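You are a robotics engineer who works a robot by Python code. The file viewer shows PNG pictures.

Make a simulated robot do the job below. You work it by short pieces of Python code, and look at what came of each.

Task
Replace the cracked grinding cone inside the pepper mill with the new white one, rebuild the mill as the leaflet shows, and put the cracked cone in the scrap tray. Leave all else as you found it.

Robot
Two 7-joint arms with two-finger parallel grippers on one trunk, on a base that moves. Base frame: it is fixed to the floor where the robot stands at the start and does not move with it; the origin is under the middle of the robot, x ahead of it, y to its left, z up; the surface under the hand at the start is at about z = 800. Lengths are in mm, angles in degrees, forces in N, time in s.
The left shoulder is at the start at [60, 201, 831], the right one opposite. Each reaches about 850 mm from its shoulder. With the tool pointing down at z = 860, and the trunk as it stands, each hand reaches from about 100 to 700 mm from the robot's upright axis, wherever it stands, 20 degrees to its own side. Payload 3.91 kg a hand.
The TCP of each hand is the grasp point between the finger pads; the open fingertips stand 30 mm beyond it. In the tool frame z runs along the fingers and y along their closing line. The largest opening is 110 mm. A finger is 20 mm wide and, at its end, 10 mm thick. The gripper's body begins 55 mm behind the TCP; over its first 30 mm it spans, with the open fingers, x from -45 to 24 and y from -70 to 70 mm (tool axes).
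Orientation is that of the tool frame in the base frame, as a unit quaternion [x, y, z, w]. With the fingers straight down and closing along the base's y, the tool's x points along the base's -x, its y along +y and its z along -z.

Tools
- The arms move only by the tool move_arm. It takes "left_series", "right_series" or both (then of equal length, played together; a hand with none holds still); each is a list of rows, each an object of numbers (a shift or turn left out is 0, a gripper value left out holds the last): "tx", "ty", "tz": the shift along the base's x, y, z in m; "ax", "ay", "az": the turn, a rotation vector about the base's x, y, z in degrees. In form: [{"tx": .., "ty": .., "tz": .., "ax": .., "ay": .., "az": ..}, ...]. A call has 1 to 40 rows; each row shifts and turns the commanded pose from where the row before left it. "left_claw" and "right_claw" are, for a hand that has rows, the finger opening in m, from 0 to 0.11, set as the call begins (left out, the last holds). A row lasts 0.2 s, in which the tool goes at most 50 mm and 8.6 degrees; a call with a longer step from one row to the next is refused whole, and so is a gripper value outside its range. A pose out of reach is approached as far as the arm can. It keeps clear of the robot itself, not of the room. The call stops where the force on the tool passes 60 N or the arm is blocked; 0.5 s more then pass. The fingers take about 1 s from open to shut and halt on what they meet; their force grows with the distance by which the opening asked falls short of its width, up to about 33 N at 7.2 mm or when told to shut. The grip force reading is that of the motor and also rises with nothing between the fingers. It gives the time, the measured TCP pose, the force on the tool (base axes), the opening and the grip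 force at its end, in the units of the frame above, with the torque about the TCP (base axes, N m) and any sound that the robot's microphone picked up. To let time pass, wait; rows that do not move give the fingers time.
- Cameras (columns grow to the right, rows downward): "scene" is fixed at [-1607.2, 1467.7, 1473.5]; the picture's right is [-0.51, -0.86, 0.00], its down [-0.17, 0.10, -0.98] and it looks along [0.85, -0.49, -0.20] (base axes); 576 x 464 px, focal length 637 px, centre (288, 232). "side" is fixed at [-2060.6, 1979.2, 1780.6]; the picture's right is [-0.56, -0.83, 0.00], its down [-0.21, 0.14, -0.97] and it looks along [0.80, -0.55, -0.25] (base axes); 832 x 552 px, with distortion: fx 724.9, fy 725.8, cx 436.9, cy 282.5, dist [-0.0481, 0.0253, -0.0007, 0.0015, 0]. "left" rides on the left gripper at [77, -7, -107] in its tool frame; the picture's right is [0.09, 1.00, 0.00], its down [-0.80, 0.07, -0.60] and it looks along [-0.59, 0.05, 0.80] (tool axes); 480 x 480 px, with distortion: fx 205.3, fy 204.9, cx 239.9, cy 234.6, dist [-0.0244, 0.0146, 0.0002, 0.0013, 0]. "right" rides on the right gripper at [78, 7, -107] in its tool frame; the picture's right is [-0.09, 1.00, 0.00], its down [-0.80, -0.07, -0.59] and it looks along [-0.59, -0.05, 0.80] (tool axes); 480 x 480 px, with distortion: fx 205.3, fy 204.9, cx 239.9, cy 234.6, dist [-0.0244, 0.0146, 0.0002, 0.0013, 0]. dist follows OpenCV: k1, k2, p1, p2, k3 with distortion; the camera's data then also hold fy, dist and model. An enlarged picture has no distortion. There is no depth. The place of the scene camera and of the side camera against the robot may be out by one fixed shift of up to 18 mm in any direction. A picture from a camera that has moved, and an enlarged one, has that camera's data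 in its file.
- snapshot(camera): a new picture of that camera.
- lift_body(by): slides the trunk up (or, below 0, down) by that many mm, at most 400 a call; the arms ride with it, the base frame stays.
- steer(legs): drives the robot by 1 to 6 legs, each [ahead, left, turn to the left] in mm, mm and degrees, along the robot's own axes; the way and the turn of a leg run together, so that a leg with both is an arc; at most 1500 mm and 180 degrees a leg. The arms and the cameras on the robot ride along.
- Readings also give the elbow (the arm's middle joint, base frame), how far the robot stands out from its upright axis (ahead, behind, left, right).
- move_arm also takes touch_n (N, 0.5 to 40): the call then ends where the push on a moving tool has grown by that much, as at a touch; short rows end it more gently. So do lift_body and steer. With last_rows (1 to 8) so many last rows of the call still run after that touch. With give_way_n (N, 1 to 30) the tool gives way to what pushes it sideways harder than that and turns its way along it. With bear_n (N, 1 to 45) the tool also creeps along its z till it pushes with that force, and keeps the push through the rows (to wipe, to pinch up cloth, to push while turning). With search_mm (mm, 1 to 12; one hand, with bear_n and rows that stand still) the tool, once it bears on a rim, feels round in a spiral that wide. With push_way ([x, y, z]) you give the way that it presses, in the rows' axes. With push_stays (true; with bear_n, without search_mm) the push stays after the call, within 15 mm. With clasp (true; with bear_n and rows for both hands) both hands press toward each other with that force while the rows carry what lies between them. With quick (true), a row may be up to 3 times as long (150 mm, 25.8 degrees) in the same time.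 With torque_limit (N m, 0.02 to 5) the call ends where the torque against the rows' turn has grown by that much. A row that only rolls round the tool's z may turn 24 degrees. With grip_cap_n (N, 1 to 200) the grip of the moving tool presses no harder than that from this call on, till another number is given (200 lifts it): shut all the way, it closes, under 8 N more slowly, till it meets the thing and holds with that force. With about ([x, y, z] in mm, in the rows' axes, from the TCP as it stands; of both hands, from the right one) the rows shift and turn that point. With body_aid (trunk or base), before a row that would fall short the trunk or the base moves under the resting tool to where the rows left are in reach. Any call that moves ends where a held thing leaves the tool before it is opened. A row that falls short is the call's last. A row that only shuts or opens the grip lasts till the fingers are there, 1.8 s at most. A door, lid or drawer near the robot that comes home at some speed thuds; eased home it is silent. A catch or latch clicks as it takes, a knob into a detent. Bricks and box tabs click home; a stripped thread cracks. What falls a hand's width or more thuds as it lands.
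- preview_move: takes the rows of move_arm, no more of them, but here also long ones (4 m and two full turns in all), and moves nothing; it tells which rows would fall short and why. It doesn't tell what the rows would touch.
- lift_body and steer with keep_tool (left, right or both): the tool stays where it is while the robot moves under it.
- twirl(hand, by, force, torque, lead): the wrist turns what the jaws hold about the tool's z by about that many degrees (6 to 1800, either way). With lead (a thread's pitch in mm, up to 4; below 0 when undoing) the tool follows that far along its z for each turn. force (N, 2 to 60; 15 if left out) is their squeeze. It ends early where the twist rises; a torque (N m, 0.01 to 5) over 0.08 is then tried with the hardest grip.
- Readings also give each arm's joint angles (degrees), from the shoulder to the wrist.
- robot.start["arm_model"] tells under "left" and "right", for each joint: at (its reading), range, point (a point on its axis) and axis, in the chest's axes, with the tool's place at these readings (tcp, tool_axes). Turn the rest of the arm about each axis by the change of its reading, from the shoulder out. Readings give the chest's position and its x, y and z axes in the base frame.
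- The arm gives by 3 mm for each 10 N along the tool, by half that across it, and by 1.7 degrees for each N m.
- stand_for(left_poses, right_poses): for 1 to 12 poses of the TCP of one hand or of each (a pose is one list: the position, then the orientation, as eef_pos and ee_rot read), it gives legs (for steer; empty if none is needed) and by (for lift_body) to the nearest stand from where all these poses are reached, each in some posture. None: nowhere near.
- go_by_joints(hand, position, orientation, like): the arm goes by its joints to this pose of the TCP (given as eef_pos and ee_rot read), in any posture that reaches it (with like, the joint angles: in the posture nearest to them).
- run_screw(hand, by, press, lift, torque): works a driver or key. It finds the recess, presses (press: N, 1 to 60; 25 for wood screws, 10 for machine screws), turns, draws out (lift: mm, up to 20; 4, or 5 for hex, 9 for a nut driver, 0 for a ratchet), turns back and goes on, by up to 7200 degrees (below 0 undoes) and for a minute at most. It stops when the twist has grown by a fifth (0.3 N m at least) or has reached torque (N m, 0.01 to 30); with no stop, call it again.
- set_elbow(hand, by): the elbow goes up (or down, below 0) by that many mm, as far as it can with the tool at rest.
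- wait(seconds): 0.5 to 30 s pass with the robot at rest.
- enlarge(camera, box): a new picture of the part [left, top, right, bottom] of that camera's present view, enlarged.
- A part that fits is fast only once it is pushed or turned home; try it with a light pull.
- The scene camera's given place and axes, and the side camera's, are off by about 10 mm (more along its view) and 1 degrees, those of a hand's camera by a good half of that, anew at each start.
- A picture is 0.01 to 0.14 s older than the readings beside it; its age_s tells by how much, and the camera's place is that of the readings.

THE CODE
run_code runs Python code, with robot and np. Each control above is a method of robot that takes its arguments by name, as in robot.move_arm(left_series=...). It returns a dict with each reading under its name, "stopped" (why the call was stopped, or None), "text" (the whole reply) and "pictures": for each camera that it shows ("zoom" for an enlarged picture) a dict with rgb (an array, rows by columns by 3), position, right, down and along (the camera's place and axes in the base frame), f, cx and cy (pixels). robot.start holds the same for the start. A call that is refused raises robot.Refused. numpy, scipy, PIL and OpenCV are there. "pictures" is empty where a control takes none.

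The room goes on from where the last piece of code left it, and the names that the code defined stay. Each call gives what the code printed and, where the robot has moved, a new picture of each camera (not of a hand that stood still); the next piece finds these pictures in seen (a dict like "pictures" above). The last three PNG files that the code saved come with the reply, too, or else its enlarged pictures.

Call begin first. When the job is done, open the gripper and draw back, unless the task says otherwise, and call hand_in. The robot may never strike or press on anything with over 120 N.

Request:
begin()

```text
The code runs in /workdir/runs/start0.
t: 0.0
left_eef_pos: [397.4, 201.3, 1067.9]
left_ee_rot: [0.0, 1.0, 0.0, -0.001]
left_force: [-0.6, 0.9, -0.2]
left_ft_torque: [0.01, -0.01, 0.0]
left_finger_gap: 109.8
left_finger_force: 0.0
left_joint angles: [-19.4, 11.8, 6.7, 62.5, -21.1, 113.4, 18.9]
left_elbow: [123.6, 293.0, 1150.7]
right_eef_pos: [420.6, -148.5, 1027.6]
right_ee_rot: [0.001, 1.0, -0.001, 0.0]
right_force: [0.5, -0.1, -0.2]
right_ft_torque: [-0.02, 0.0, 0.02]
right_finger_gap: 110.0
right_finger_force: 0.0
right_joint angles: [-24.4, 16.2, 4.5, 67.3, -19.5, 105.6, 25.0]
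right_elbow: [149.3, -274.7, 1151.8]
trunk travel left (down, up): [-275.0, 315.0]
robot x, y, heading: [1.5, 4.1, -0.1]
stands out: [470.0, 287.0, 368.0, 352.0]
chest position: [1.5, 0.1, 830.5]
chest axes: [[1.0, 0.0, -0.0015], [0.0, 1.0, -0.0001], [0.0015, 0.0001, 1.0]]
at 0 s; pictures: scene, right, left, side
```

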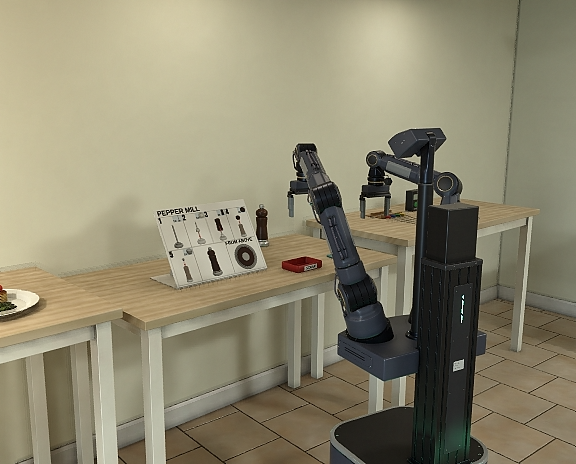

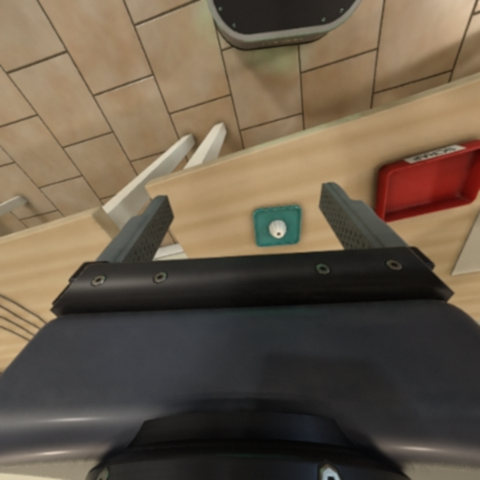

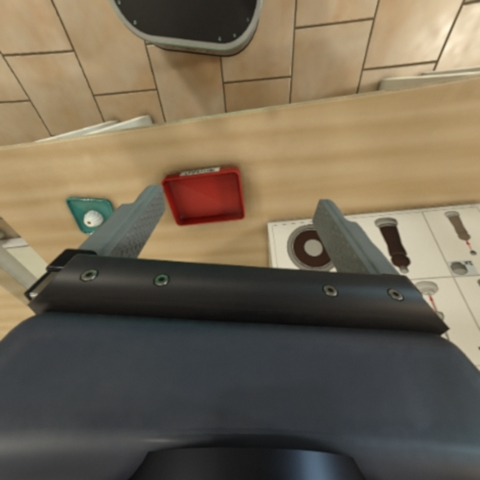

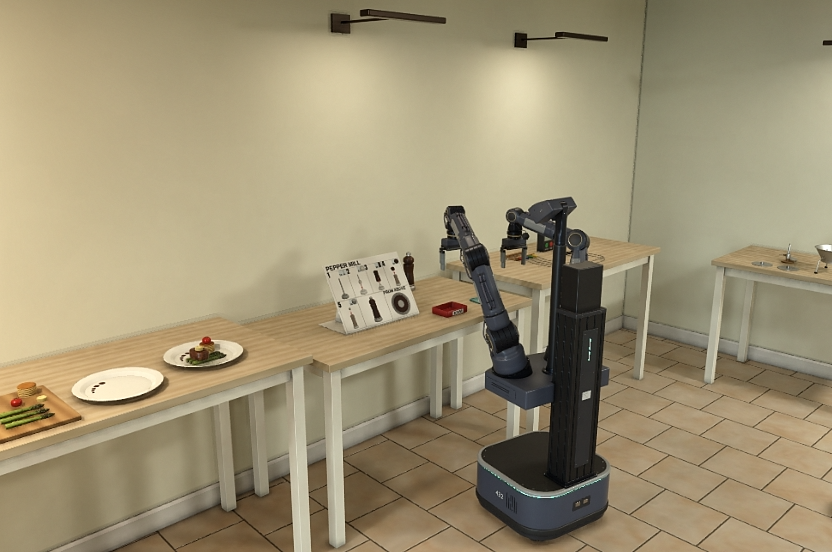

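```python
from PIL import Image
import cv2, json
def save(p,name):
    Image.fromarray(np.asarray(p['rgb']).astype(np.uint8)).save(name)
r=robot.enlarge(camera="scene",box=[150,190,280,295]); save(r['pictures']['zoom'],'a.png')
r=robot.enlarge(camera="side",box=[315,240,425,340]); save(r['pictures']['zoom'],'b.png')
r=robot.enlarge(camera="scene",box=[240,190,350,290]); save(r['pictures']['zoom'],'c.png')
print({k:v for k,v in r['pictures']['zoom'].items() if k!='rgb'}, r['pictures']['zoom']['rgb'].shape)
print(robot.start.keys())
print(robot.start['arm_model'])
for k,p in robot.start['pictures'].items(): print(k,{a:b for a,b in p.items() if a!='rgb'})
```

```text
{'position': array([-1607.2,  1467.7,  1473.5]), 'right': array([-0.5051, -0.863 ,  0.    ]), 'down': array([-0.1749,  0.1024, -0.9793]), 'along': array([ 0.8451, -0.4947, -0.2027]), 'f': 2957.6, 'cx': 255.5, 'cy': 194.9, 'age_s': 0.043} (464, 576, 3)
dict_keys(['stopped', 'text', 't', 'left_eef_pos', 'left_ee_rot', 'left_force', 'left_ft_torque', 'left_finger_gap', 'left_finger_force', 'left_joint angles', 'left_elbow', 'right_eef_pos', 'right_ee_rot', 'right_force', 'right_ft_torque', 'right_finger_gap', 'right_finger_force', 'right_joint angles', 'right_elbow', 'trunk travel left (down, up)', 'robot x, y, heading', 'stands out', 'chest position', 'chest axes', 'pictures', 'arm_model'])
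{'left': {'at': [-19.37, 11.83, 6.74, 62.52, -21.14, 113.37, 18.91], 'range': [[-129.0, 129.0], [-84.0, 118.0], [-147.0, 147.0], [2.0, 152.0], [-164.0, 164.0], [-115.0, 115.0], [-172.0, 172.0]], 'point': [[59.0, 146.1, -150.9], [58.8, 201.3, 0.3], [78.2, 228.9, 96.0], [123.6, 293.1, 319.1], [210.3, 263.4, 358.9], [394.3, 200.3, 443.4], [394.5, 200.3, 373.4]], 'axis': [[-0.0014, 0.3428, 0.9394], [0.3321, 0.8863, -0.3229], [-0.1919, -0.2717, -0.9431], [0.4383, 0.8361, -0.33], [-0.8676, 0.2975, -0.3984], [0.324, 0.946, 0.0008], [-0.0021, -0.0002, 1.0]], 'slides': [False, False, False, False, False, False, False], 'tcp': [394.8, 200.3, 238.4], 'tool_axes': [[-1.0, -0.0001, -0.0021], [-0.0001, 1.0, 0.0002], [0.0021, 0.0002, -1.0]]}, 'right': {'at': [-24.41, 16.25, 4.48, 67.27, -19.51, 105.6, 25.03], 'range': [[-129.0, 129.0], [-84.0, 118.0], [-147.0, 147.0], [2.0, 152.0], [-164.0, 164.0], [-115.0, 115.0], [-172.0, 172.0]], 'point': [[59.0, -146.3, -150.9], [58.8, -201.5, 0.3], [84.5, -223.9, 95.8], [144.4, -276.1, 318.6], [231.5, -235.4, 345.7], [416.5, -149.0, 403.2], [416.7, -149.0, 333.2]], 'axis': [[0.0014, 0.343, -0.9393], [-0.4138, 0.8553, 0.3117], [0.2534, -0.2207, 0.9419], [-0.4809, 0.8161, 0.3206], [0.8721, 0.4074, 0.271], [-0.423, 0.9061, -0.0009], [0.0023, 0.0001, -1.0]], 'slides': [False, False, False, False, False, False, False], 'tcp': [417.0, -149.0, 198.2], 'tool_axes': [[-1.0, 0.0001, -0.0023], [0.0001, 1.0, 0.0001], [0.0023, 0.0001, -1.0]]}}
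scene {'position': array([-1607.2,  1467.7,  1473.5]), 'right': array([-0.5051, -0.863 ,  0.    ]), 'down': array([-0.1749,  0.1024, -0.9793]), 'along': array([ 0.8451, -0.4947, -0.2027]), 'f': 637.4, 'cx': 288.0, 'cy': 232.0, 'age_s': 0.043}
right {'position': array([ 342.3, -141.8, 1134.2]), 'right': array([8.720e-02, 9.962e-01, 8.000e-04]), 'down': array([ 0.8012, -0.0705,  0.5942]), 'along': array([ 0.592 , -0.0512, -0.8043]), 'f': 205.3, 'cx': 239.9, 'cy': 234.6, 'fy': 204.9, 'dist': array([-0.0244,  0.0146,  0.0002,  0.0013,  0.    ]), 'model': 'radial', 'age_s': 0.043}
left {'position': array([ 321. ,  193.5, 1173.8]), 'right': array([-8.690e-02,  9.962e-01,  3.000e-04]), 'down': array([0.8019, 0.0698, 0.5933]), 'along': array([ 0.591 ,  0.0518, -0.805 ]), 'f': 205.3, 'cx': 239.9, 'cy': 234.6, 'fy': 204.9, 'dist': array([-0.0244,  0.0146,  0.0002,  0.0013,  0.    ]), 'model': 'radial', 'age_s': 0.022}
side {'position': array([-2060.6,  1979.2,  1780.6]), 'right': array([-0.5648, -0.8252,  0.    ]), 'down': array([-0.2079,  0.1423, -0.9677]), 'along': array([ 0.7986, -0.5466, -0.252 ]), 'f': 724.9, 'cx': 436.9, 'cy': 282.5, 'fy': 725.8, 'dist': array([-0.0481,  0.0253, -0.0007,  0.0015,  0.    ]), 'model': 'radial', 'age_s': 0.016}
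at 0 s; pictures: a.png, b.png, c.png
```

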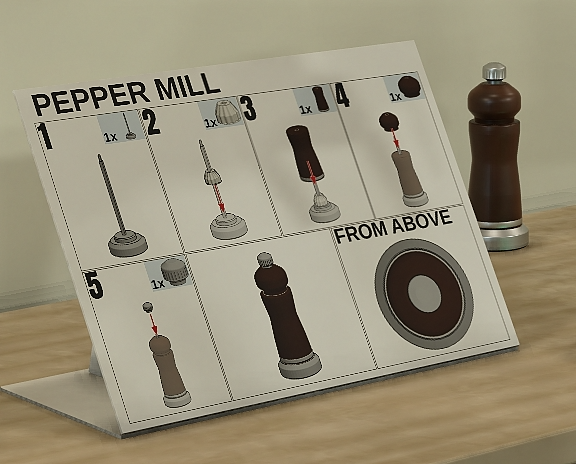

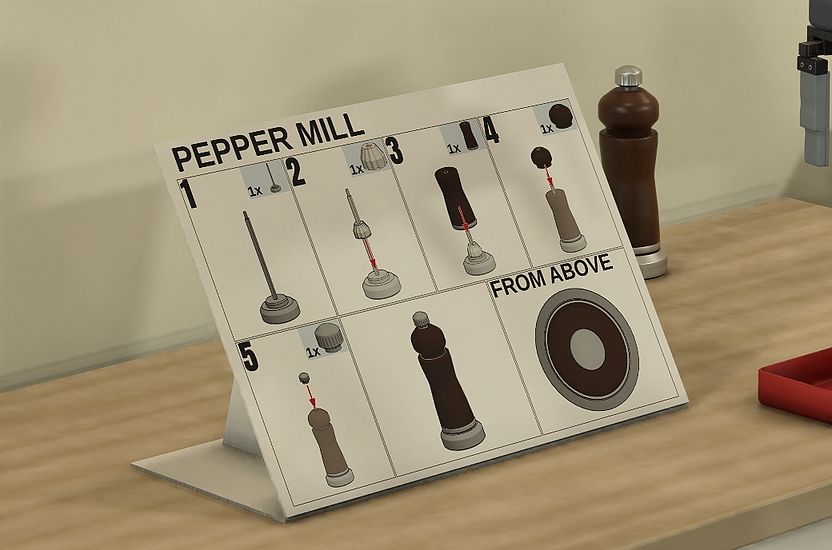

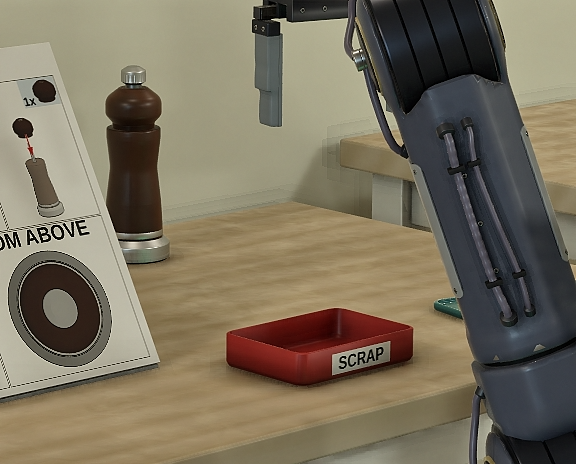

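```python
r=robot.enlarge(camera="side",box=[330,255,378,300]); save(r['pictures']['zoom'],'a.png')
r=robot.enlarge(camera="side",box=[370,245,425,300]); save(r['pictures']['zoom'],'b.png')
r=robot.enlarge(camera="right",box=[240,190,320,270]); save(r['pictures']['zoom'],'c.png')
```

```text
at 0 s; pictures: a.png, b.png, c.png
```

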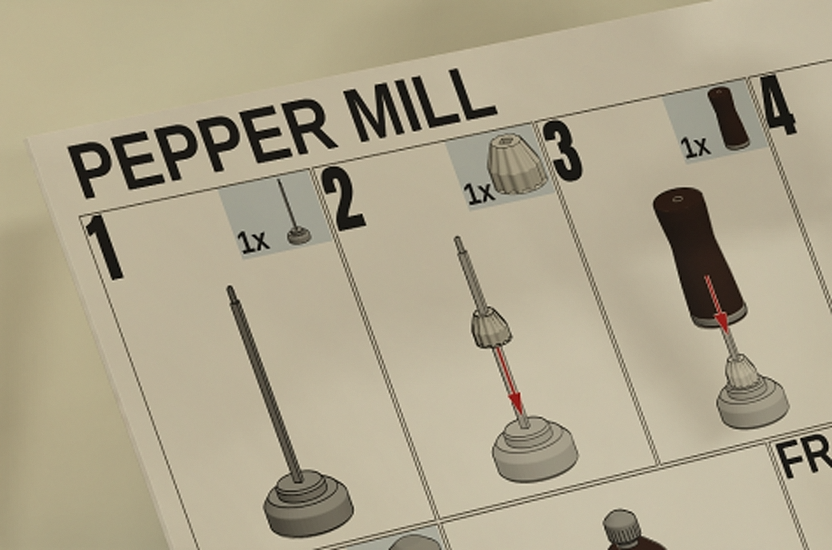

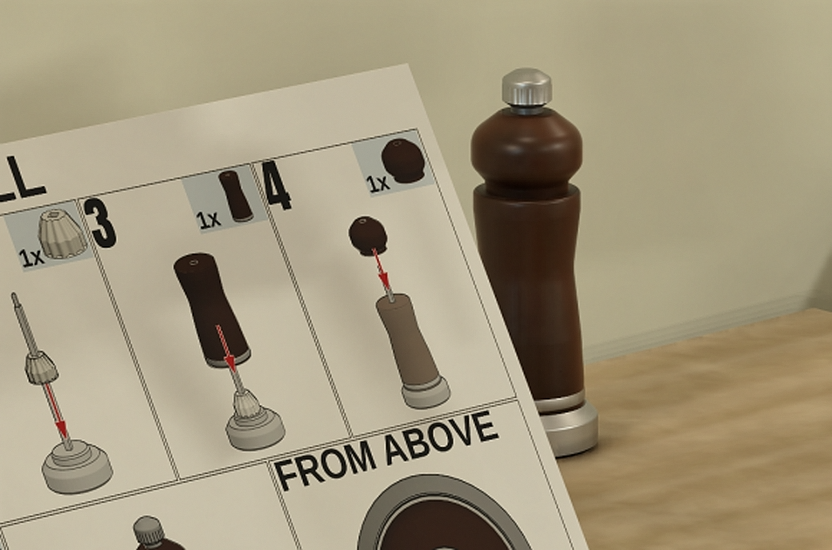

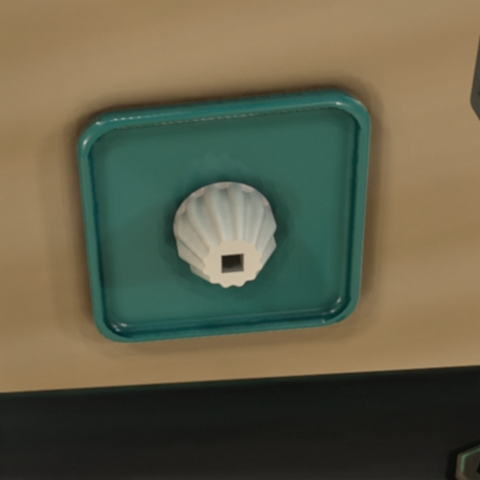

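```python
from scipy.spatial.transform import Rotation as Rot
def ray(p,u,v):
    f=p['f']; fy=p.get('fy',f)
    if 'dist' in p and p['dist'] is not None:
        K=np.array([[f,0,p['cx']],[0,fy,p['cy']],[0,0,1.]])
        xy=cv2.undistortPoints(np.array([[[u,v]]],float),K,np.array(p['dist'],float))[0,0]
    else:
        xy=[(u-p['cx'])/f,(v-p['cy'])/fy]
    d=np.array(p['right'])*xy[0]+np.array(p['down'])*xy[1]+np.array(p['along'])
    return np.array(p['position'],float),d/np.linalg.norm(d)
def onz(p,u,v,z):
    o,d=ray(p,u,v); return o+d*(z-o[2])/d[2]
def tri(rays):
    A=np.zeros((3,3));b=np.zeros(3)
    for o,d in rays:
        M=np.eye(3)-np.outer(d,d);A+=M;b+=M@o
    x=np.linalg.solve(A,b)
    return x,[round(float(np.linalg.norm((np.eye(3)-np.outer(d,d))@(x-o))),2) for o,d in rays]
def proj(p,X):
    X=np.atleast_2d(np.array(X,float))-np.array(p['position'])
    c=np.stack([X@p['right'],X@p['down'],X@p['along']],1)
    f=p['f']; fy=p.get('fy',f)
    K=np.array([[f,0,p['cx']],[0,fy,p['cy']],[0,0,1.]])
    d=np.array(p.get('dist',np.zeros(5)),float)
    return cv2.projectPoints(c,np.zeros(3),np.zeros(3),K,d)[0][:,0,:].squeeze()
np.set_printoptions(precision=2,suppress=True)
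S=robot.start['pictures']
print('cone',tri([ray(S['right'],278.5,233.5),ray(S['left'],90,220)]))
print('cone z', onz(S['right'],278,228,805),onz(S['left'],93,218,805))
print('mill base', onz(S['scene'],263.5,245,800), onz(S['side'],408,288,800))
print('tray', onz(S['left'],204,200,800), onz(S['right'],430,185,800),onz(S['scene'],302,268,800))
for uv in [(146,186),(300,130),(478,78)]: print('edge R',onz(S['right'],*uv,800))
for uv in [(0,147),(240,110),(478,78)]: print('edge L',onz(S['left'],*uv,800))
print('leaflet', onz(S['left'],268,222,800), onz(S['left'],478,203,800), onz(S['scene'],177,289,800), onz(S['scene'],267,269,800))
for uv in [(146,323),(397,257),(304,233),(60,279)]: print('table',onz(S['scene'],*uv,800))
```

```text
cone (array([568.81, -90.01, 826.83]), [2.79, 2.79])
cone z [575.16 -87.43 805.  ] [575.04 -98.12 805.  ]
mill base [996.83  78.07 800.  ] [1038.27   40.91  800.  ]
tray [515.26 137.92 800.  ] [510.58 173.31 800.  ] [544.07 141.97 800.  ]
edge R [ 469.55 -316.02  800.  ]
edge R [404.37 -58.05 800.  ]
edge R [364.88 163.44 800.  ]
edge L [ 443.75 -212.11  800.  ]
edge L [352.89 196.39 800.  ]
edge L [286.27 533.75 800.  ]
leaflet [556.35 275.18 800.  ] [473.51 692.98 800.  ] [521.41 689.83 800.  ] [602.59 273.2  800.  ]
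table [226.73 901.74 800.  ]
table [ 493.01 -315.18  800.  ]
table [1136.93 -234.55  800.  ]
table [ 874.24 1030.51  800.  ]
at 0 s; pictures: none, as the robot has not moved
```

```python
ST=dict(robot.start)
def upd(r):
    for k,v in r.items():
        if k not in('pictures',): ST[k]=v
    return r
def pose(h):
    return np.array(ST[h+'_eef_pos'],float), Rot.from_quat(ST[h+'_ee_rot'])
def mkrows(dp,rv,n):
    dp=np.array(dp,float)/1000/n; rv=np.array(rv,float)/n
    return [dict(tx=float(dp[0]),ty=float(dp[1]),tz=float(dp[2]),ax=float(rv[0]),ay=float(rv[1]),az=float(rv[2])) for _ in range(n)]
def delta(h,p=None,R=None):
    p0,R0=pose(h)
    dp=np.zeros(3) if p is None else np.array(p,float)-p0
    rv=np.zeros(3) if R is None else np.degrees((R*R0.inv()).as_rotvec())
    return dp,rv
def nrows(dp,rv,step,ang): return max(1,int(np.ceil(max(np.linalg.norm(dp)/step,np.linalg.norm(rv)/ang))))
def brief(r,hs=('left','right')):
    print('t',r.get('t'),'stopped:',r.get('stopped'))
    for h in hs:
        if h+'_eef_pos' in r:
            print(' ',h,np.array(r[h+'_eef_pos']),'z',Rot.from_quat(r[h+'_ee_rot']).as_matrix()[:,2].round(3).tolist(),'F',r[h+'_force'],'T',r[h+'_ft_torque'],'gap',r[h+'_finger_gap'],r[h+'_finger_force'],'q',r[h+'_joint angles'])
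    for line in r['text'].split('\n'):
        k=line.split(':')[0]
        if k in ('t','trunk travel left (down, up)','robot x, y, heading','stands out','chest position','chest axes') or k.startswith('left_') or k.startswith('right_'): continue
        print('  |',line)
def goto(h,p=None,R=None,step=30,ang=6,claw=None,show=True,**kw):
    dp,rv=delta(h,p,R); n=nrows(dp,rv,step,ang)
    a={h+'_series':mkrows(dp,rv,n)}
    if claw is not None: a[h+'_claw']=claw/1000
    r=upd(robot.move_arm(**a,**kw))
    if show: brief(r,(h,))
    return r
def rel(h,dp=(0,0,0),rv=(0,0,0),step=30,ang=6,claw=None,show=True,n=None,still=0,**kw):
    n=n or nrows(dp,rv,step,ang)
    a={h+'_series':mkrows(dp,rv,n)+[dict(tx=0.0)]*still}
    if claw is not None: a[h+'_claw']=claw/1000
    r=upd(robot.move_arm(**a,**kw))
    if show: brief(r,(h,))
    return r
r=upd(robot.move_arm(left_series=mkrows([60,-40,30],[0,-45,0],8),right_series=mkrows([60,0,50],[0,-45,0],8)))
brief(r); print(r['text']); print(r['pictures'].keys())
```

```text
t 2.8 stopped: None
  left [ 457.4  161.  1098.1] z [0.707, -0.002, -0.707] F [-0.6, -0.5, 0.1] T [0.01, 0.0, -0.02] gap 109.8 0.0 q [-25.0, -0.2, 10.6, 83.6, -40.5, 69.1, 32.6]
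  right [ 479.1 -149.6 1077.6] z [0.707, -0.001, -0.707] F [0.1, 0.9, -0.1] T [-0.01, 0.06, 0.01] gap 110.0 0.0 q [-28.5, 2.8, 5.8, 84.8, -41.6, 65.2, 34.7]
  | left joints allow a turn about the tool's z of: [200.0, -140.0]
  | right joints allow a turn about the tool's z of: [130.0, -200.0]
t: 2.8
left_eef_pos: [457.4, 161.0, 1098.1]
left_ee_rot: [0.0, 0.924, -0.001, 0.383]
left_force: [-0.6, -0.5, 0.1]
left_ft_torque: [0.01, 0.0, -0.02]
left_finger_gap: 109.8
left_finger_force: 0.0
left_joint angles: [-25.0, -0.2, 10.6, 83.6, -40.5, 69.1, 32.6]
left_elbow: [57.4, 317.3, 1150.0]
right_eef_pos: [479.1, -149.6, 1077.6]
right_ee_rot: [0.001, 0.924, 0.0, 0.383]
right_force: [0.1, 0.9, -0.1]
right_ft_torque: [-0.01, 0.06, 0.01]
right_finger_gap: 110.0
right_finger_force: 0.0
right_joint angles: [-28.5, 2.8, 5.8, 84.8, -41.6, 65.2, 34.7]
right_elbow: [75.0, -309.3, 1151.8]
left joints allow a turn about the tool's z of: [200.0, -140.0]
right joints allow a turn about the tool's z of: [130.0, -200.0]
trunk travel left (down, up): [-275.0, 315.0]
robot x, y, heading: [1.5, 4.1, -0.1]
stands out: [507.0, 287.0, 396.0, 388.0]
chest position: [1.1, -0.0, 830.5]
chest axes: [[1.0, 0.0, -0.001], [0.0, 1.0, 0.0], [0.001, 0.0, 1.0]]
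dict_keys([])
at 3 s; pictures: scene, right, left, side
```

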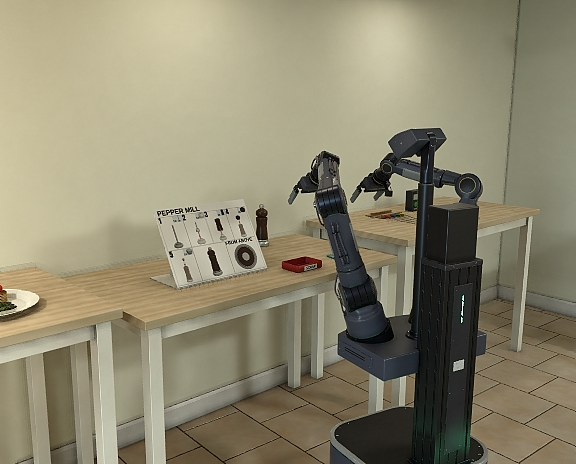

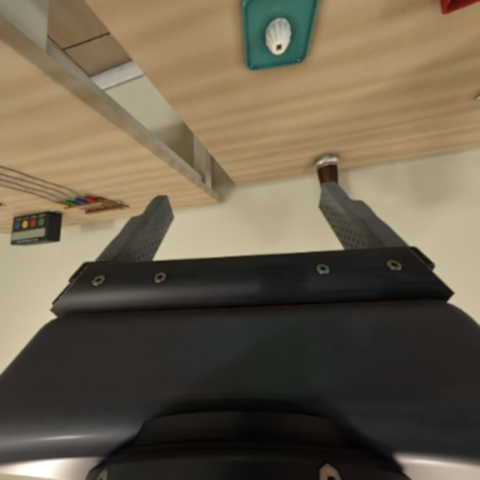

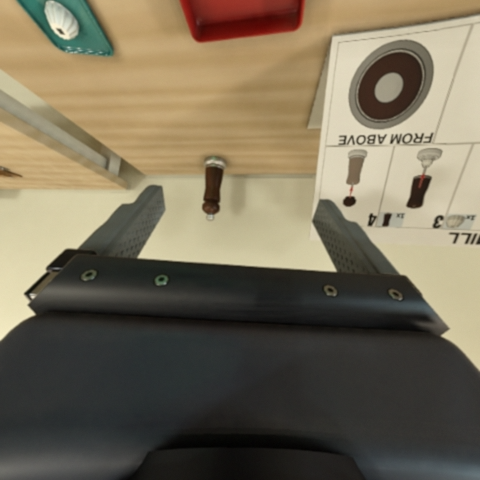

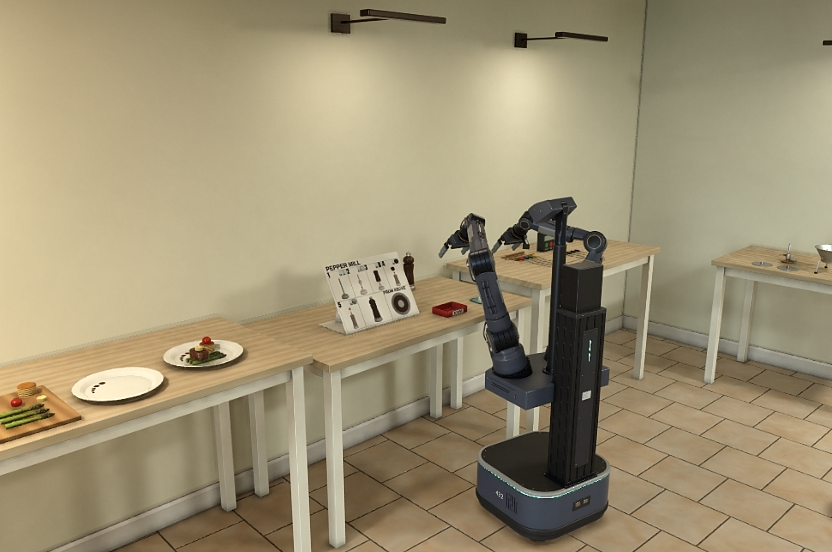

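```python
Z={}
def zoom(cam,box,name=None):
    r=robot.enlarge(camera=cam,box=[int(round(b)) for b in box]); p=r['pictures']['zoom']
    if name: save(p,name+'.png'); Z[name]=p
    return p
zoom('left',[173,148,253,228],'a'); zoom('right',[287,130,367,210],'b'); zoom('side',[430,180,680,552],'c')
V1=dict(seen)
```

```text
at 3 s; pictures: a.png, b.png, c.png
```

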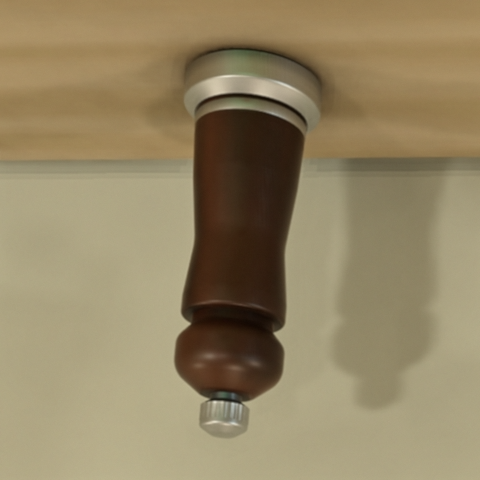

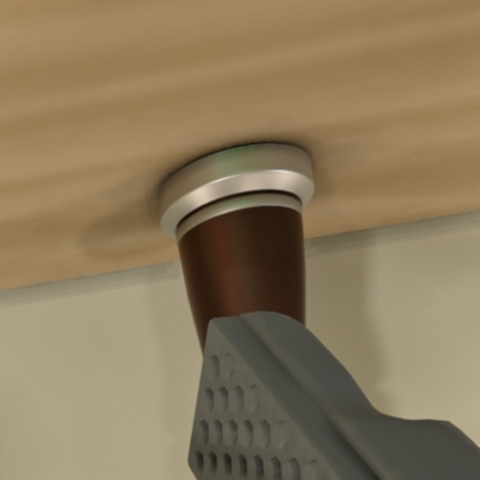

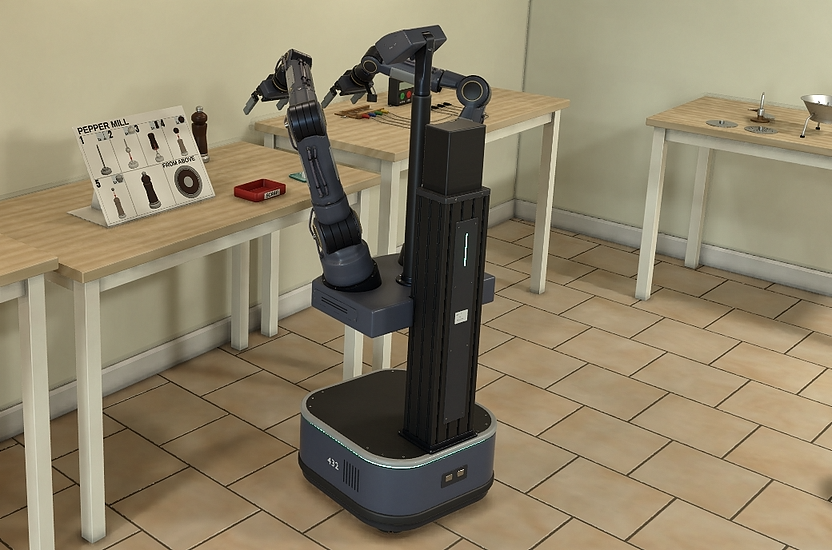

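```python
a,b=Z['a'],Z['b']
X,e=tri([ray(a,252,113),ray(b,238,207)]); print(X,e)
d=np.linalg.norm(X-a['position']); print(d,a['f'])
def onaxis(p,u,v,xy):
    o,dd=ray(p,u,v); t=((np.array(xy)-o[:2])@dd[:2])/(dd[:2]@dd[:2]); return o+t*dd
for n,uv in dict(footL=(185,75),footR=(321,90),footL2=(184,100),footR2=(320,117),bodyL=(195,122),bodyR=(305,136),waistL=(196,230),waistR=(288,238),topL=(182,312),topR=(286,322),headL=(175,358),headR=(284,362),nutL=(200,415),nutR=(249,418),nuttop=(223,437),nutbot=(225,399)).items():
    print(n,onaxis(a,*uv,X[:2]))
print(tri([ray(a,223,432),ray(S['scene'],262,204)]))
print('cone',tri([ray(S['right'],278.5,233.5),ray(S['left'],90,220),ray(V1['right'],279,46),ray(V1['left'],61,29)]))
for uv in [(197,41),(301,29)]: print('tray',onz(V1['left'],*uv,825))
for uv in [(332,37),(308,128),(478,15)]: print('leaf',onz(V1['left'],*uv,800))
for uv in [(163,177),(240,164),(130,190)]: print('back',onz(V1['left'],*uv,800))
```

```text
[928.98  93.23 819.82] [0.33, 0.33]
674.9272520661145 1219.5
footL [923.32  57.81 805.41]
footR [930.42 128.   803.28]
footL2 [923.47  58.49 819.09]
footR2 [930.41 128.57 818.39]
bodyL [924.8   64.94 829.92]
bodyR [930.46 121.54 829.62]
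waistL [925.82  70.38 887.59]
waistR [930.4  116.96 886.03]
topL [925.25  67.25 931.51]
topR [930.44 119.35 930.81]
headL [925.    65.94 955.65]
headR [930.45 119.95 951.85]
nutL [927.44  80.53 983.23]
nutR [929.9  104.73 982.33]
nuttop [928.92  92.7  993.24]
nutbot [928.86  92.07 973.75]
(array([987.02,  87.59, 988.76]), [10.3, 10.3])
cone (array([570.52, -90.16, 825.05]), [2.51, 3.35, 1.32, 1.43])
tray [562.14  90.87 825.  ]
tray [534.41 223.03 825.  ]
leaf [556.97 274.29 800.  ]
leaf [741.14 314.07 800.  ]
leaf [522.83 434.01 800.  ]
back [1091.43 -118.38  800.  ]
back [937.24 170.79 800.  ]
back [1276.82 -329.45  800.  ]
at 3 s; pictures: none, as the robot has not moved
```

```python
AM=robot.start['arm_model']
def fk(h,q,pts=False):
    m=AM[h]; T=np.eye(4); P=[]
    for i in range(7):
        ax=np.array(m['axis'][i]);ax=ax/np.linalg.norm(ax); pt=np.array(m['point'][i])
        P.append((T@np.r_[pt,1])[:3])
        Ri=Rot.from_rotvec(ax*np.radians(q[i]-m['at'][i])).as_matrix()
        Ti=np.eye(4);Ti[:3,:3]=Ri;Ti[:3,3]=pt-Ri@pt; T=T@Ti
    p=(T@np.r_[m['tcp'],1])[:3]; R=T[:3,:3]@np.array(m['tool_axes']).T
    return (p,R,np.array(P)) if pts else (p,R)
for h in('left','right'):
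    p,R=fk(h,ST[h+'_joint angles']); print(p+ST['chest position'],pose(h)[0]); print(R,pose(h)[1].as_matrix())
TH=np.radians(12.1)
U=np.array([np.cos(TH),np.sin(TH),0]);Vv=np.array([-np.sin(TH),np.cos(TH),0]);Zz=np.array([0,0,1.])
def uv(X): X=np.array(X,float); return np.array([X@U,X@Vv,X[2]])
def W(u,v,z): return u*U+v*Vv+z*Zz
for px in [(190,135),(222,124)]: print('leg',uv(onz(S['right'],*px,0)))
for px in [(150,117),(380,84)]: print('leg',uv(onz(S['left'],*px,0)))
for px in [(146,186),(300,130),(478,78)]: print('edge R',uv(onz(S['right'],*px,800)))
for px in [(0,147),(240,110),(478,78)]: print('edge L',uv(onz(S['left'],*px,800)))
for px in [(243,48),(325,37),(360,0),(210,0)]: print('base',onz(S['right'],*px,250))
c=Z['c']
for px in [(312,283),(312,304),(371,311),(371,337)]:
    o,d=ray(c,*px); print([ (o+d*(y-o[1])/d[1]).round() for y in (230,260)])
```

```text
[ 455.51  159.9  1099.58] [ 457.4  161.  1098.1]
[[-0.71  0.    0.71]
 [-0.    1.   -0.  ]
 [-0.71 -0.   -0.71]] [[-0.71  0.    0.71]
 [-0.    1.   -0.  ]
 [-0.71 -0.   -0.71]]
[ 476.62 -149.59 1078.95] [ 479.1 -149.6 1077.6]
[[-0.71  0.    0.71]
 [ 0.    1.   -0.  ]
 [-0.71  0.   -0.71]] [[-0.71  0.    0.71]
 [ 0.    1.   -0.  ]
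 [-0.71  0.   -0.71]]
leg [ 429.01 -513.27    0.  ]
leg [ 430.29 -340.91    0.  ]
leg [ 426.54 -342.85    0.  ]
leg [431.49 765.31   0.  ]
edge R [ 392.87 -407.43  800.  ]
edge R [ 383.22 -141.52  800.  ]
edge R [391.03  83.32 800.  ]
edge L [ 389.43 -300.41  800.  ]
edge L [386.22 118.05 800.  ]
edge L [391.79 461.89 800.  ]
base [ 247.87 -123.61  250.  ]
base [245.69 134.81 250.  ]
base [178.86 221.55 250.  ]
base [ 137.49 -211.7   250.  ]
[array([141., 230., 666.]), array([104., 260., 685.])]
[array([140., 230., 603.]), array([102., 260., 623.])]
[array([-109.,  230.,  670.]), array([-143.,  260.,  689.])]
[array([-113.,  230.,  597.]), array([-146.,  260.,  617.])]
at 3 s; pictures: none, as the robot has not moved
```

```python
from scipy.optimize import least_squares
def Rside(psi,th,top=True):
    # psi azimuth (deg) of finger direction, th degrees below level; camera on top if top
    ps,t=np.radians(psi),np.radians(th)
    hdir=np.array([np.cos(ps),np.sin(ps),0])
    z=hdir*np.cos(t)-Zz*np.sin(t); x=hdir*np.sin(t)+Zz*np.cos(t)
    if not top: x=-x
    return Rot.from_matrix(np.stack([x,np.cross(z,x),z],1))
def ik(h,p,R,q0=None,tries=12,seed=0):
    rg=np.array(AM[h]['range']); lo,hi=rg[:,0],rg[:,1]; mid=(lo+hi)/2; hw=(hi-lo)/2
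    Rm=R.as_matrix(); rs=np.random.RandomState(seed); out=[]
    def res(q):
        pp,RR=fk(h,q)
        return np.r_[(pp-p),np.degrees(Rot.from_matrix(RR@Rm.T).as_rotvec())*3,2*((q-mid)/hw)**3]
    for k in range(tries):
        s=np.clip(q0,lo+1,hi-1) if (q0 is not None and k==0) else mid+hw*rs.uniform(-.8,.8,7)
        o=least_squares(res,s,bounds=(lo,hi),max_nfev=60)
        e=np.linalg.norm(o.fun[:6])
        if e<2 and not any(np.abs(o.x-x[1]).max()<15 for x in out):
            out.append((float(np.min(np.minimum(o.x-lo,hi-o.x))),o.x,fk(h,o.x,True)[2][3]))
    return sorted(out,key=lambda x:-x[0])
import time
t0=time.time()
for cz in (1000,):
  for psi in (0,30,60,90):
    for z,th in ((827,33),(1010,20)):
        sol=ik('right',np.array([500,-40,z-cz]),Rside(psi,th),tries=8)
        print(cz,psi,z,[(round(m),q.round().tolist(),(e+[0,0,cz]).round().tolist()) for m,q,e in sol[:3]])
print(time.time()-t0)
```

```text
1000 0 827 [(31, [10.0, 66.0, 41.0, 121.0, 35.0, -78.0, 123.0], [363.0, -297.0, 1112.0]), (31, [-77.0, 86.0, -61.0, 121.0, -5.0, -29.0, -113.0], [132.0, 99.0, 1138.0]), (24, [-26.0, 54.0, -0.0, 121.0, -140.0, 55.0, -27.0], [305.0, -155.0, 1228.0])]
1000 0 1010 [(28, [1.0, 37.0, 44.0, 124.0, 51.0, -71.0, 120.0], [262.0, -296.0, 1253.0]), (28, [-29.0, 29.0, 8.0, 124.0, 54.0, -56.0, 133.0], [202.0, -229.0, 1305.0]), (28, [-41.0, 29.0, -6.0, 124.0, -126.0, 50.0, -42.0], [182.0, -202.0, 1315.0])]
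1000 30 827 [(28, [35.0, 68.0, 53.0, 124.0, 22.0, -48.0, 92.0], [317.0, -412.0, 1059.0]), (28, [-62.0, 81.0, -65.0, 124.0, -28.0, -64.0, -126.0], [215.0, 57.0, 1152.0]), (11, [-53.0, 67.0, -52.0, 124.0, 153.0, 56.0, 36.0], [245.0, -12.0, 1209.0])]
1000 30 1010 [(25, [39.0, 48.0, 75.0, 127.0, 38.0, -43.0, 90.0], [255.0, -428.0, 1156.0]), (25, [103.0, -56.0, 99.0, 127.0, -43.0, -55.0, -122.0], [122.0, -8.0, 1270.0]), (25, [-75.0, 50.0, -76.0, 127.0, -42.0, -50.0, -129.0], [124.0, -42.0, 1291.0])]
1000 60 827 [(39, [17.0, 49.0, 19.0, 113.0, 101.0, 19.0, 10.0], [303.0, -347.0, 1184.0]), (39, [37.0, 60.0, 46.0, 113.0, 45.0, -3.0, 54.0], [291.0, -425.0, 1101.0]), (36, [37.0, 60.0, 46.0, 113.0, -128.0, 3.0, -134.0], [291.0, -427.0, 1098.0])]
1000 60 1010 [(38, [37.0, 34.0, 52.0, 114.0, 63.0, 15.0, 57.0], [210.0, -404.0, 1225.0]), (38, [33.0, 32.0, 47.0, 114.0, -111.0, -18.0, -127.0], [207.0, -392.0, 1237.0]), (38, [-41.0, 32.0, -47.0, 114.0, -81.0, -58.0, -134.0], [193.0, -190.0, 1310.0])]
1000 90 827 [(58, [15.0, 54.0, 16.0, 94.0, 36.0, 43.0, 56.0], [322.0, -338.0, 1162.0]), (33, [-5.0, 54.0, -13.0, 94.0, -118.0, -57.0, -139.0], [329.0, -246.0, 1198.0])]
1000 90 1010 [(59, [26.0, 41.0, 38.0, 93.0, 33.0, 54.0, 74.0], [257.0, -381.0, 1208.0]), (44, [-7.0, 36.0, -11.0, 93.0, -119.0, -71.0, -123.0], [254.0, -272.0, 1267.0]), (36, [6.0, 35.0, 8.0, 93.0, -128.0, -64.0, -119.0], [253.0, -314.0, 1253.0])]
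10.291756868362427
at 3 s; pictures: none, as the robot has not moved
```

```python
r=upd(robot.lift_body(by=200)); brief(r)
r=upd(robot.steer(legs=[[0,0,12.2],[163,-44,0]])); brief(r); print(r['robot x, y, heading'],r['chest position'],r['stands out'])
```

```text
t 5.8 stopped: None
  left [ 457.6  161.1 1297.5] z [0.707, -0.002, -0.707] F [0.2, -0.3, 0.3] T [-0.02, 0.03, -0.01] gap 109.8 0.1 q [-24.9, -0.2, 10.6, 83.3, -40.4, 69.3, 32.3]
  right [ 478.4 -150.4 1278.3] z [0.707, -0.001, -0.707] F [0.7, -0.2, 0.2] T [-0.02, -0.03, 0.02] gap 110.0 0.0 q [-29.1, 2.7, 5.2, 84.6, -41.5, 65.5, 34.4]
t 8.4 stopped: None
  left [ 585.   247.5 1298.3] z [0.69, 0.151, -0.708] F [-0.2, 0.1, -0.4] T [0.01, 0.01, -0.02] gap 109.8 0.0 q [-24.9, -0.1, 10.7, 83.2, -40.5, 69.4, 32.4]
  right [ 671.3  -50.9 1277.6] z [0.689, 0.15, -0.709] F [0.5, -0.1, 0.2] T [-0.03, -0.02, 0.02] gap 110.0 0.0 q [-29.1, 2.8, 5.2, 84.4, -41.5, 65.5, 34.4]
[173.4, -6.8, 12.2] [172.5, -8.3, 1030.0] [507.0, 287.0, 396.0, 387.0]
at 8 s; pictures: scene, right, left, side
```

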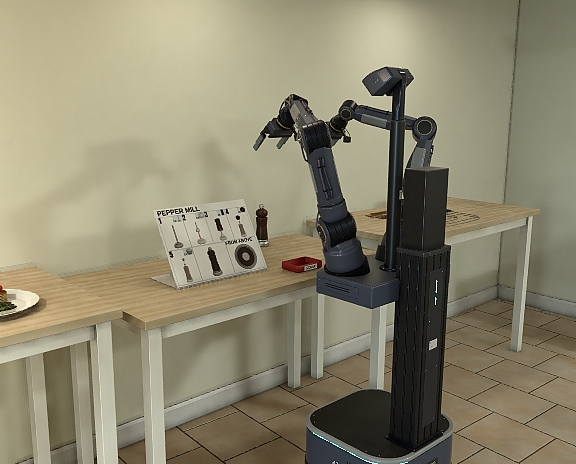

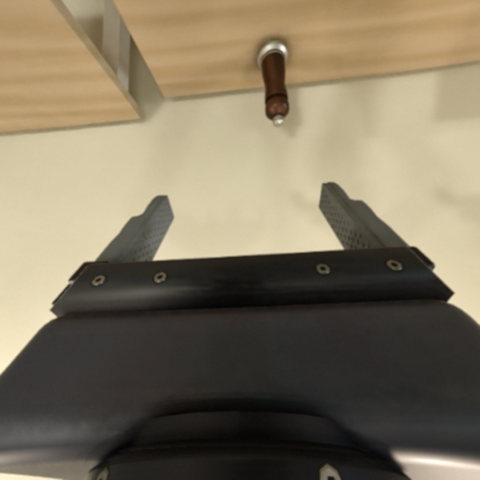

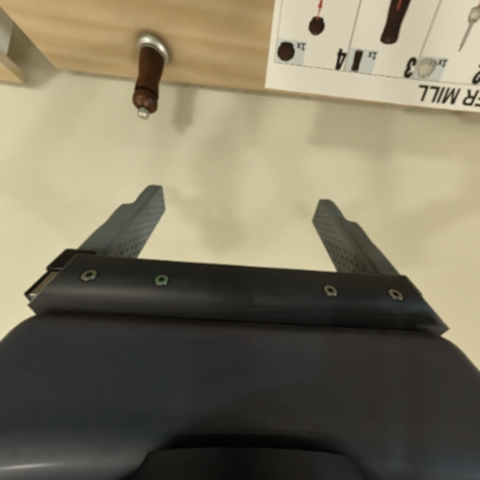

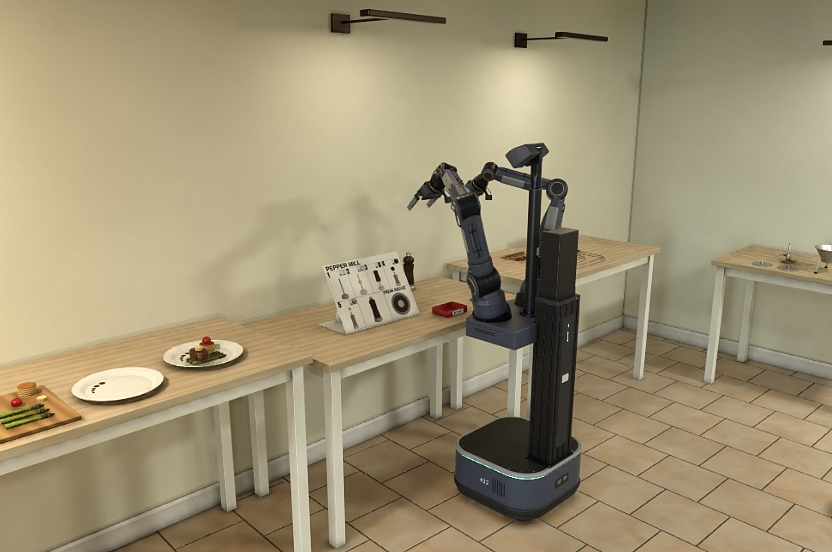

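```python
CONE=np.array([570.5,-90.2,826.])
def aim(X,R,d,off=(0,0)):
    M=R.as_matrix(); return np.array(X,float)-M@np.array([off[0],off[1],d])
def zat(cam,X,half=40,name=None):
    p=robot.snapshot(camera=cam)['pictures'][cam]
    c=proj(corr(p,cam),X); c=np.clip(c,half,np.array(p['rgb'].shape[1::-1])-half)
    z=zoom(cam,[c[0]-half,c[1]-half,c[0]+half,c[1]+half],name); z['cam']=cam; z['full']=p
    return z
CAL={}
def corr(p,cam):
    if cam not in CAL: return p
    return CAL[cam](p)
def sheet(ims,name,cols=3,size=None):
    ims=[np.asarray(i['rgb'] if isinstance(i,dict) else i).astype(np.uint8) for i in ims]
    if size: ims=[cv2.resize(i,(size,size),interpolation=cv2.INTER_AREA) for i in ims]
    h=max(i.shape[0] for i in ims);w=max(i.shape[1] for i in ims)
    rows=(len(ims)+cols-1)//cols; o=np.zeros((rows*h,cols*w,3),np.uint8)
    for k,i in enumerate(ims): o[k//cols*h:k//cols*h+i.shape[0],k%cols*w:k%cols*w+i.shape[1]]=i
    Image.fromarray(o).save(name+'.png')
RV=[]
R=Rside(192,90); goto('right',aim(CONE,R,200),R)
goto('right',aim(CONE,R,90),R); RV.append(zat('right',CONE))
R=Rside(140,90); goto('right',aim(CONE,R,70,(30,0)),R); RV.append(zat('right',CONE))
R=Rside(90,90); goto('right',aim(CONE,R,140,(10,20)),R); RV.append(zat('right',CONE))
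sheet(RV,'a')
```

```text
t 10.8 stopped: None
  right [ 569.   -89.7 1025.4] z [-0.002, 0.002, -1.0] F [0.5, -0.9, 0.4] T [0.01, -0.01, -0.02] gap 110.0 0.1 q [-19.1, 9.7, -1.1, 110.3, -20.3, 67.6, 27.4]
  | right joints allow a turn about the tool's z of: [150.0, -200.0]
t 12.1 stopped: None
  right [569.5 -94.2 918. ] z [0.005, -0.006, -1.0] F [0.0, -0.8, 0.2] T [0.02, 0.02, -0.01] gap 110.0 0.1 q [-15.4, 20.1, -4.6, 120.4, -25.9, 46.3, 30.4]
  | right joints allow a turn about the tool's z of: [230.0, -240.0]
t 14.4 stopped: None
  right [ 595.9 -106.8  893.5] z [-0.001, 0.004, -1.0] F [0.6, -0.1, -0.5] T [-0.03, -0.01, -0.01] gap 110.0 0.0 q [-19.9, 25.7, -16.5, 117.0, -19.4, 41.6, 72.0]
  | right joints allow a turn about the tool's z of: [170.0, -270.0]
t 16.7 stopped: None
  right [550.2 -99.5 968. ] z [0.004, -0.007, -1.0] F [-0.2, -0.7, 0.0] T [0.0, 0.0, 0.0] gap 110.0 0.1 q [-38.4, 12.5, -25.9, 120.3, -17.9, 54.3, 126.5]
  | right joints allow a turn about the tool's z of: [50.0, -310.0]
at 17 s; pictures: scene, right, side, a.png
```

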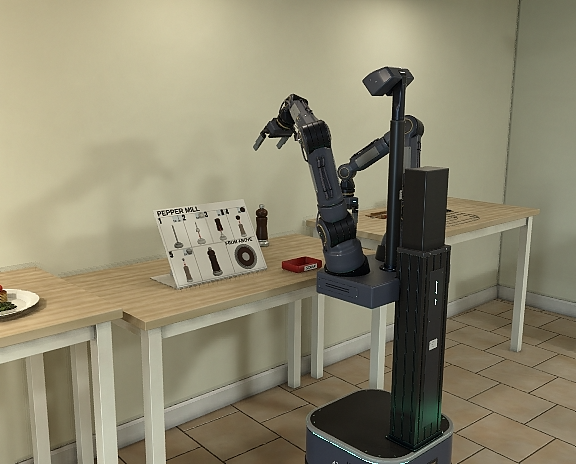

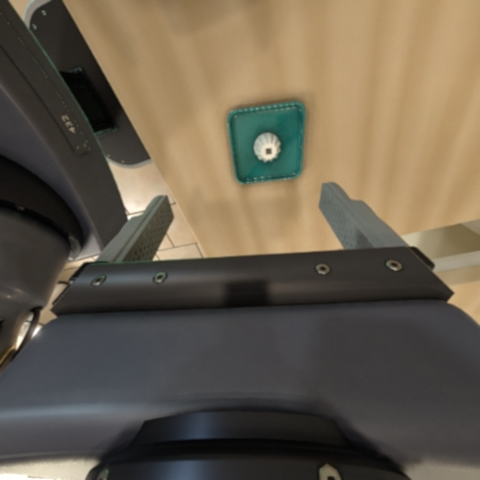

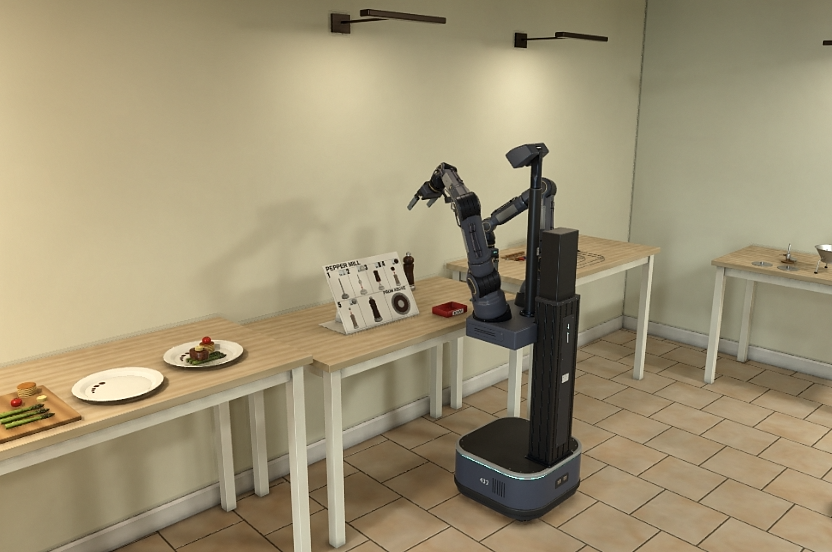

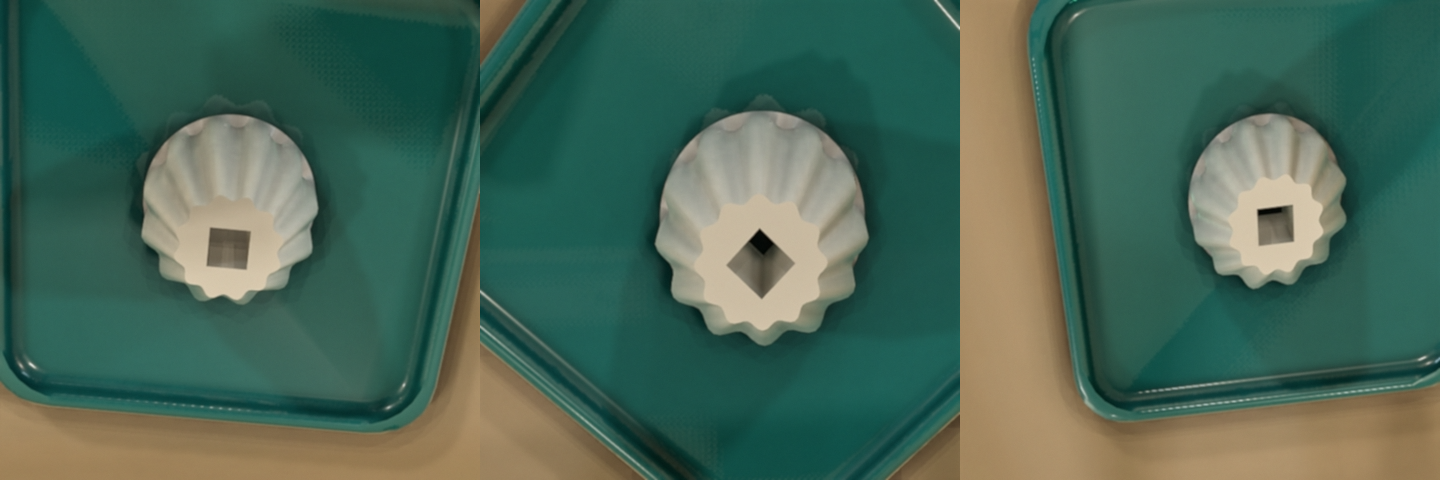

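```python
R=Rside(95,62); goto('right',aim(CONE,R,70,(0,-15)),R); RV.append(zat('right',CONE))
R=Rside(95,35); goto('right',aim(CONE,R,110,(-20,0)),R); RV.append(zat('right',CONE))
R=Rside(70,35); goto('right',aim(CONE,R,50,(-55,0)),R); RV.append(zat('right',CONE))
sheet(RV[3:],'a')
```

```text
t 18.2 stopped: None
  right [ 586.5 -123.2  884.8] z [-0.046, 0.469, -0.882] F [-0.4, 0.2, -0.1] T [0.01, -0.02, 0.0] gap 110.0 0.0 q [0.8, 22.7, -15.8, 120.1, 23.2, 39.3, 63.4]
  | right joints allow a turn about the tool's z of: [150.0, -310.0]
t 19.7 stopped: None
  right [ 579.4 -168.   909.5] z [-0.07, 0.817, -0.572] F [0.1, -0.6, -0.2] T [-0.01, 0.02, 0.01] gap 110.0 0.0 q [26.0, 25.1, -11.0, 114.8, 40.5, 64.8, 33.5]
  | right joints allow a turn about the tool's z of: [150.0, -300.0]
t 21.2 stopped: None
  right [ 567.4 -100.2  898.7] z [0.281, 0.77, -0.573] F [0.5, -0.1, 0.0] T [0.04, 0.01, 0.02] gap 110.0 0.0 q [24.7, 21.4, -3.3, 135.8, 78.0, 39.5, 19.8]
  | right joints allow a turn about the tool's z of: [150.0, -330.0]
at 21 s; pictures: scene, right, side, a.png
```

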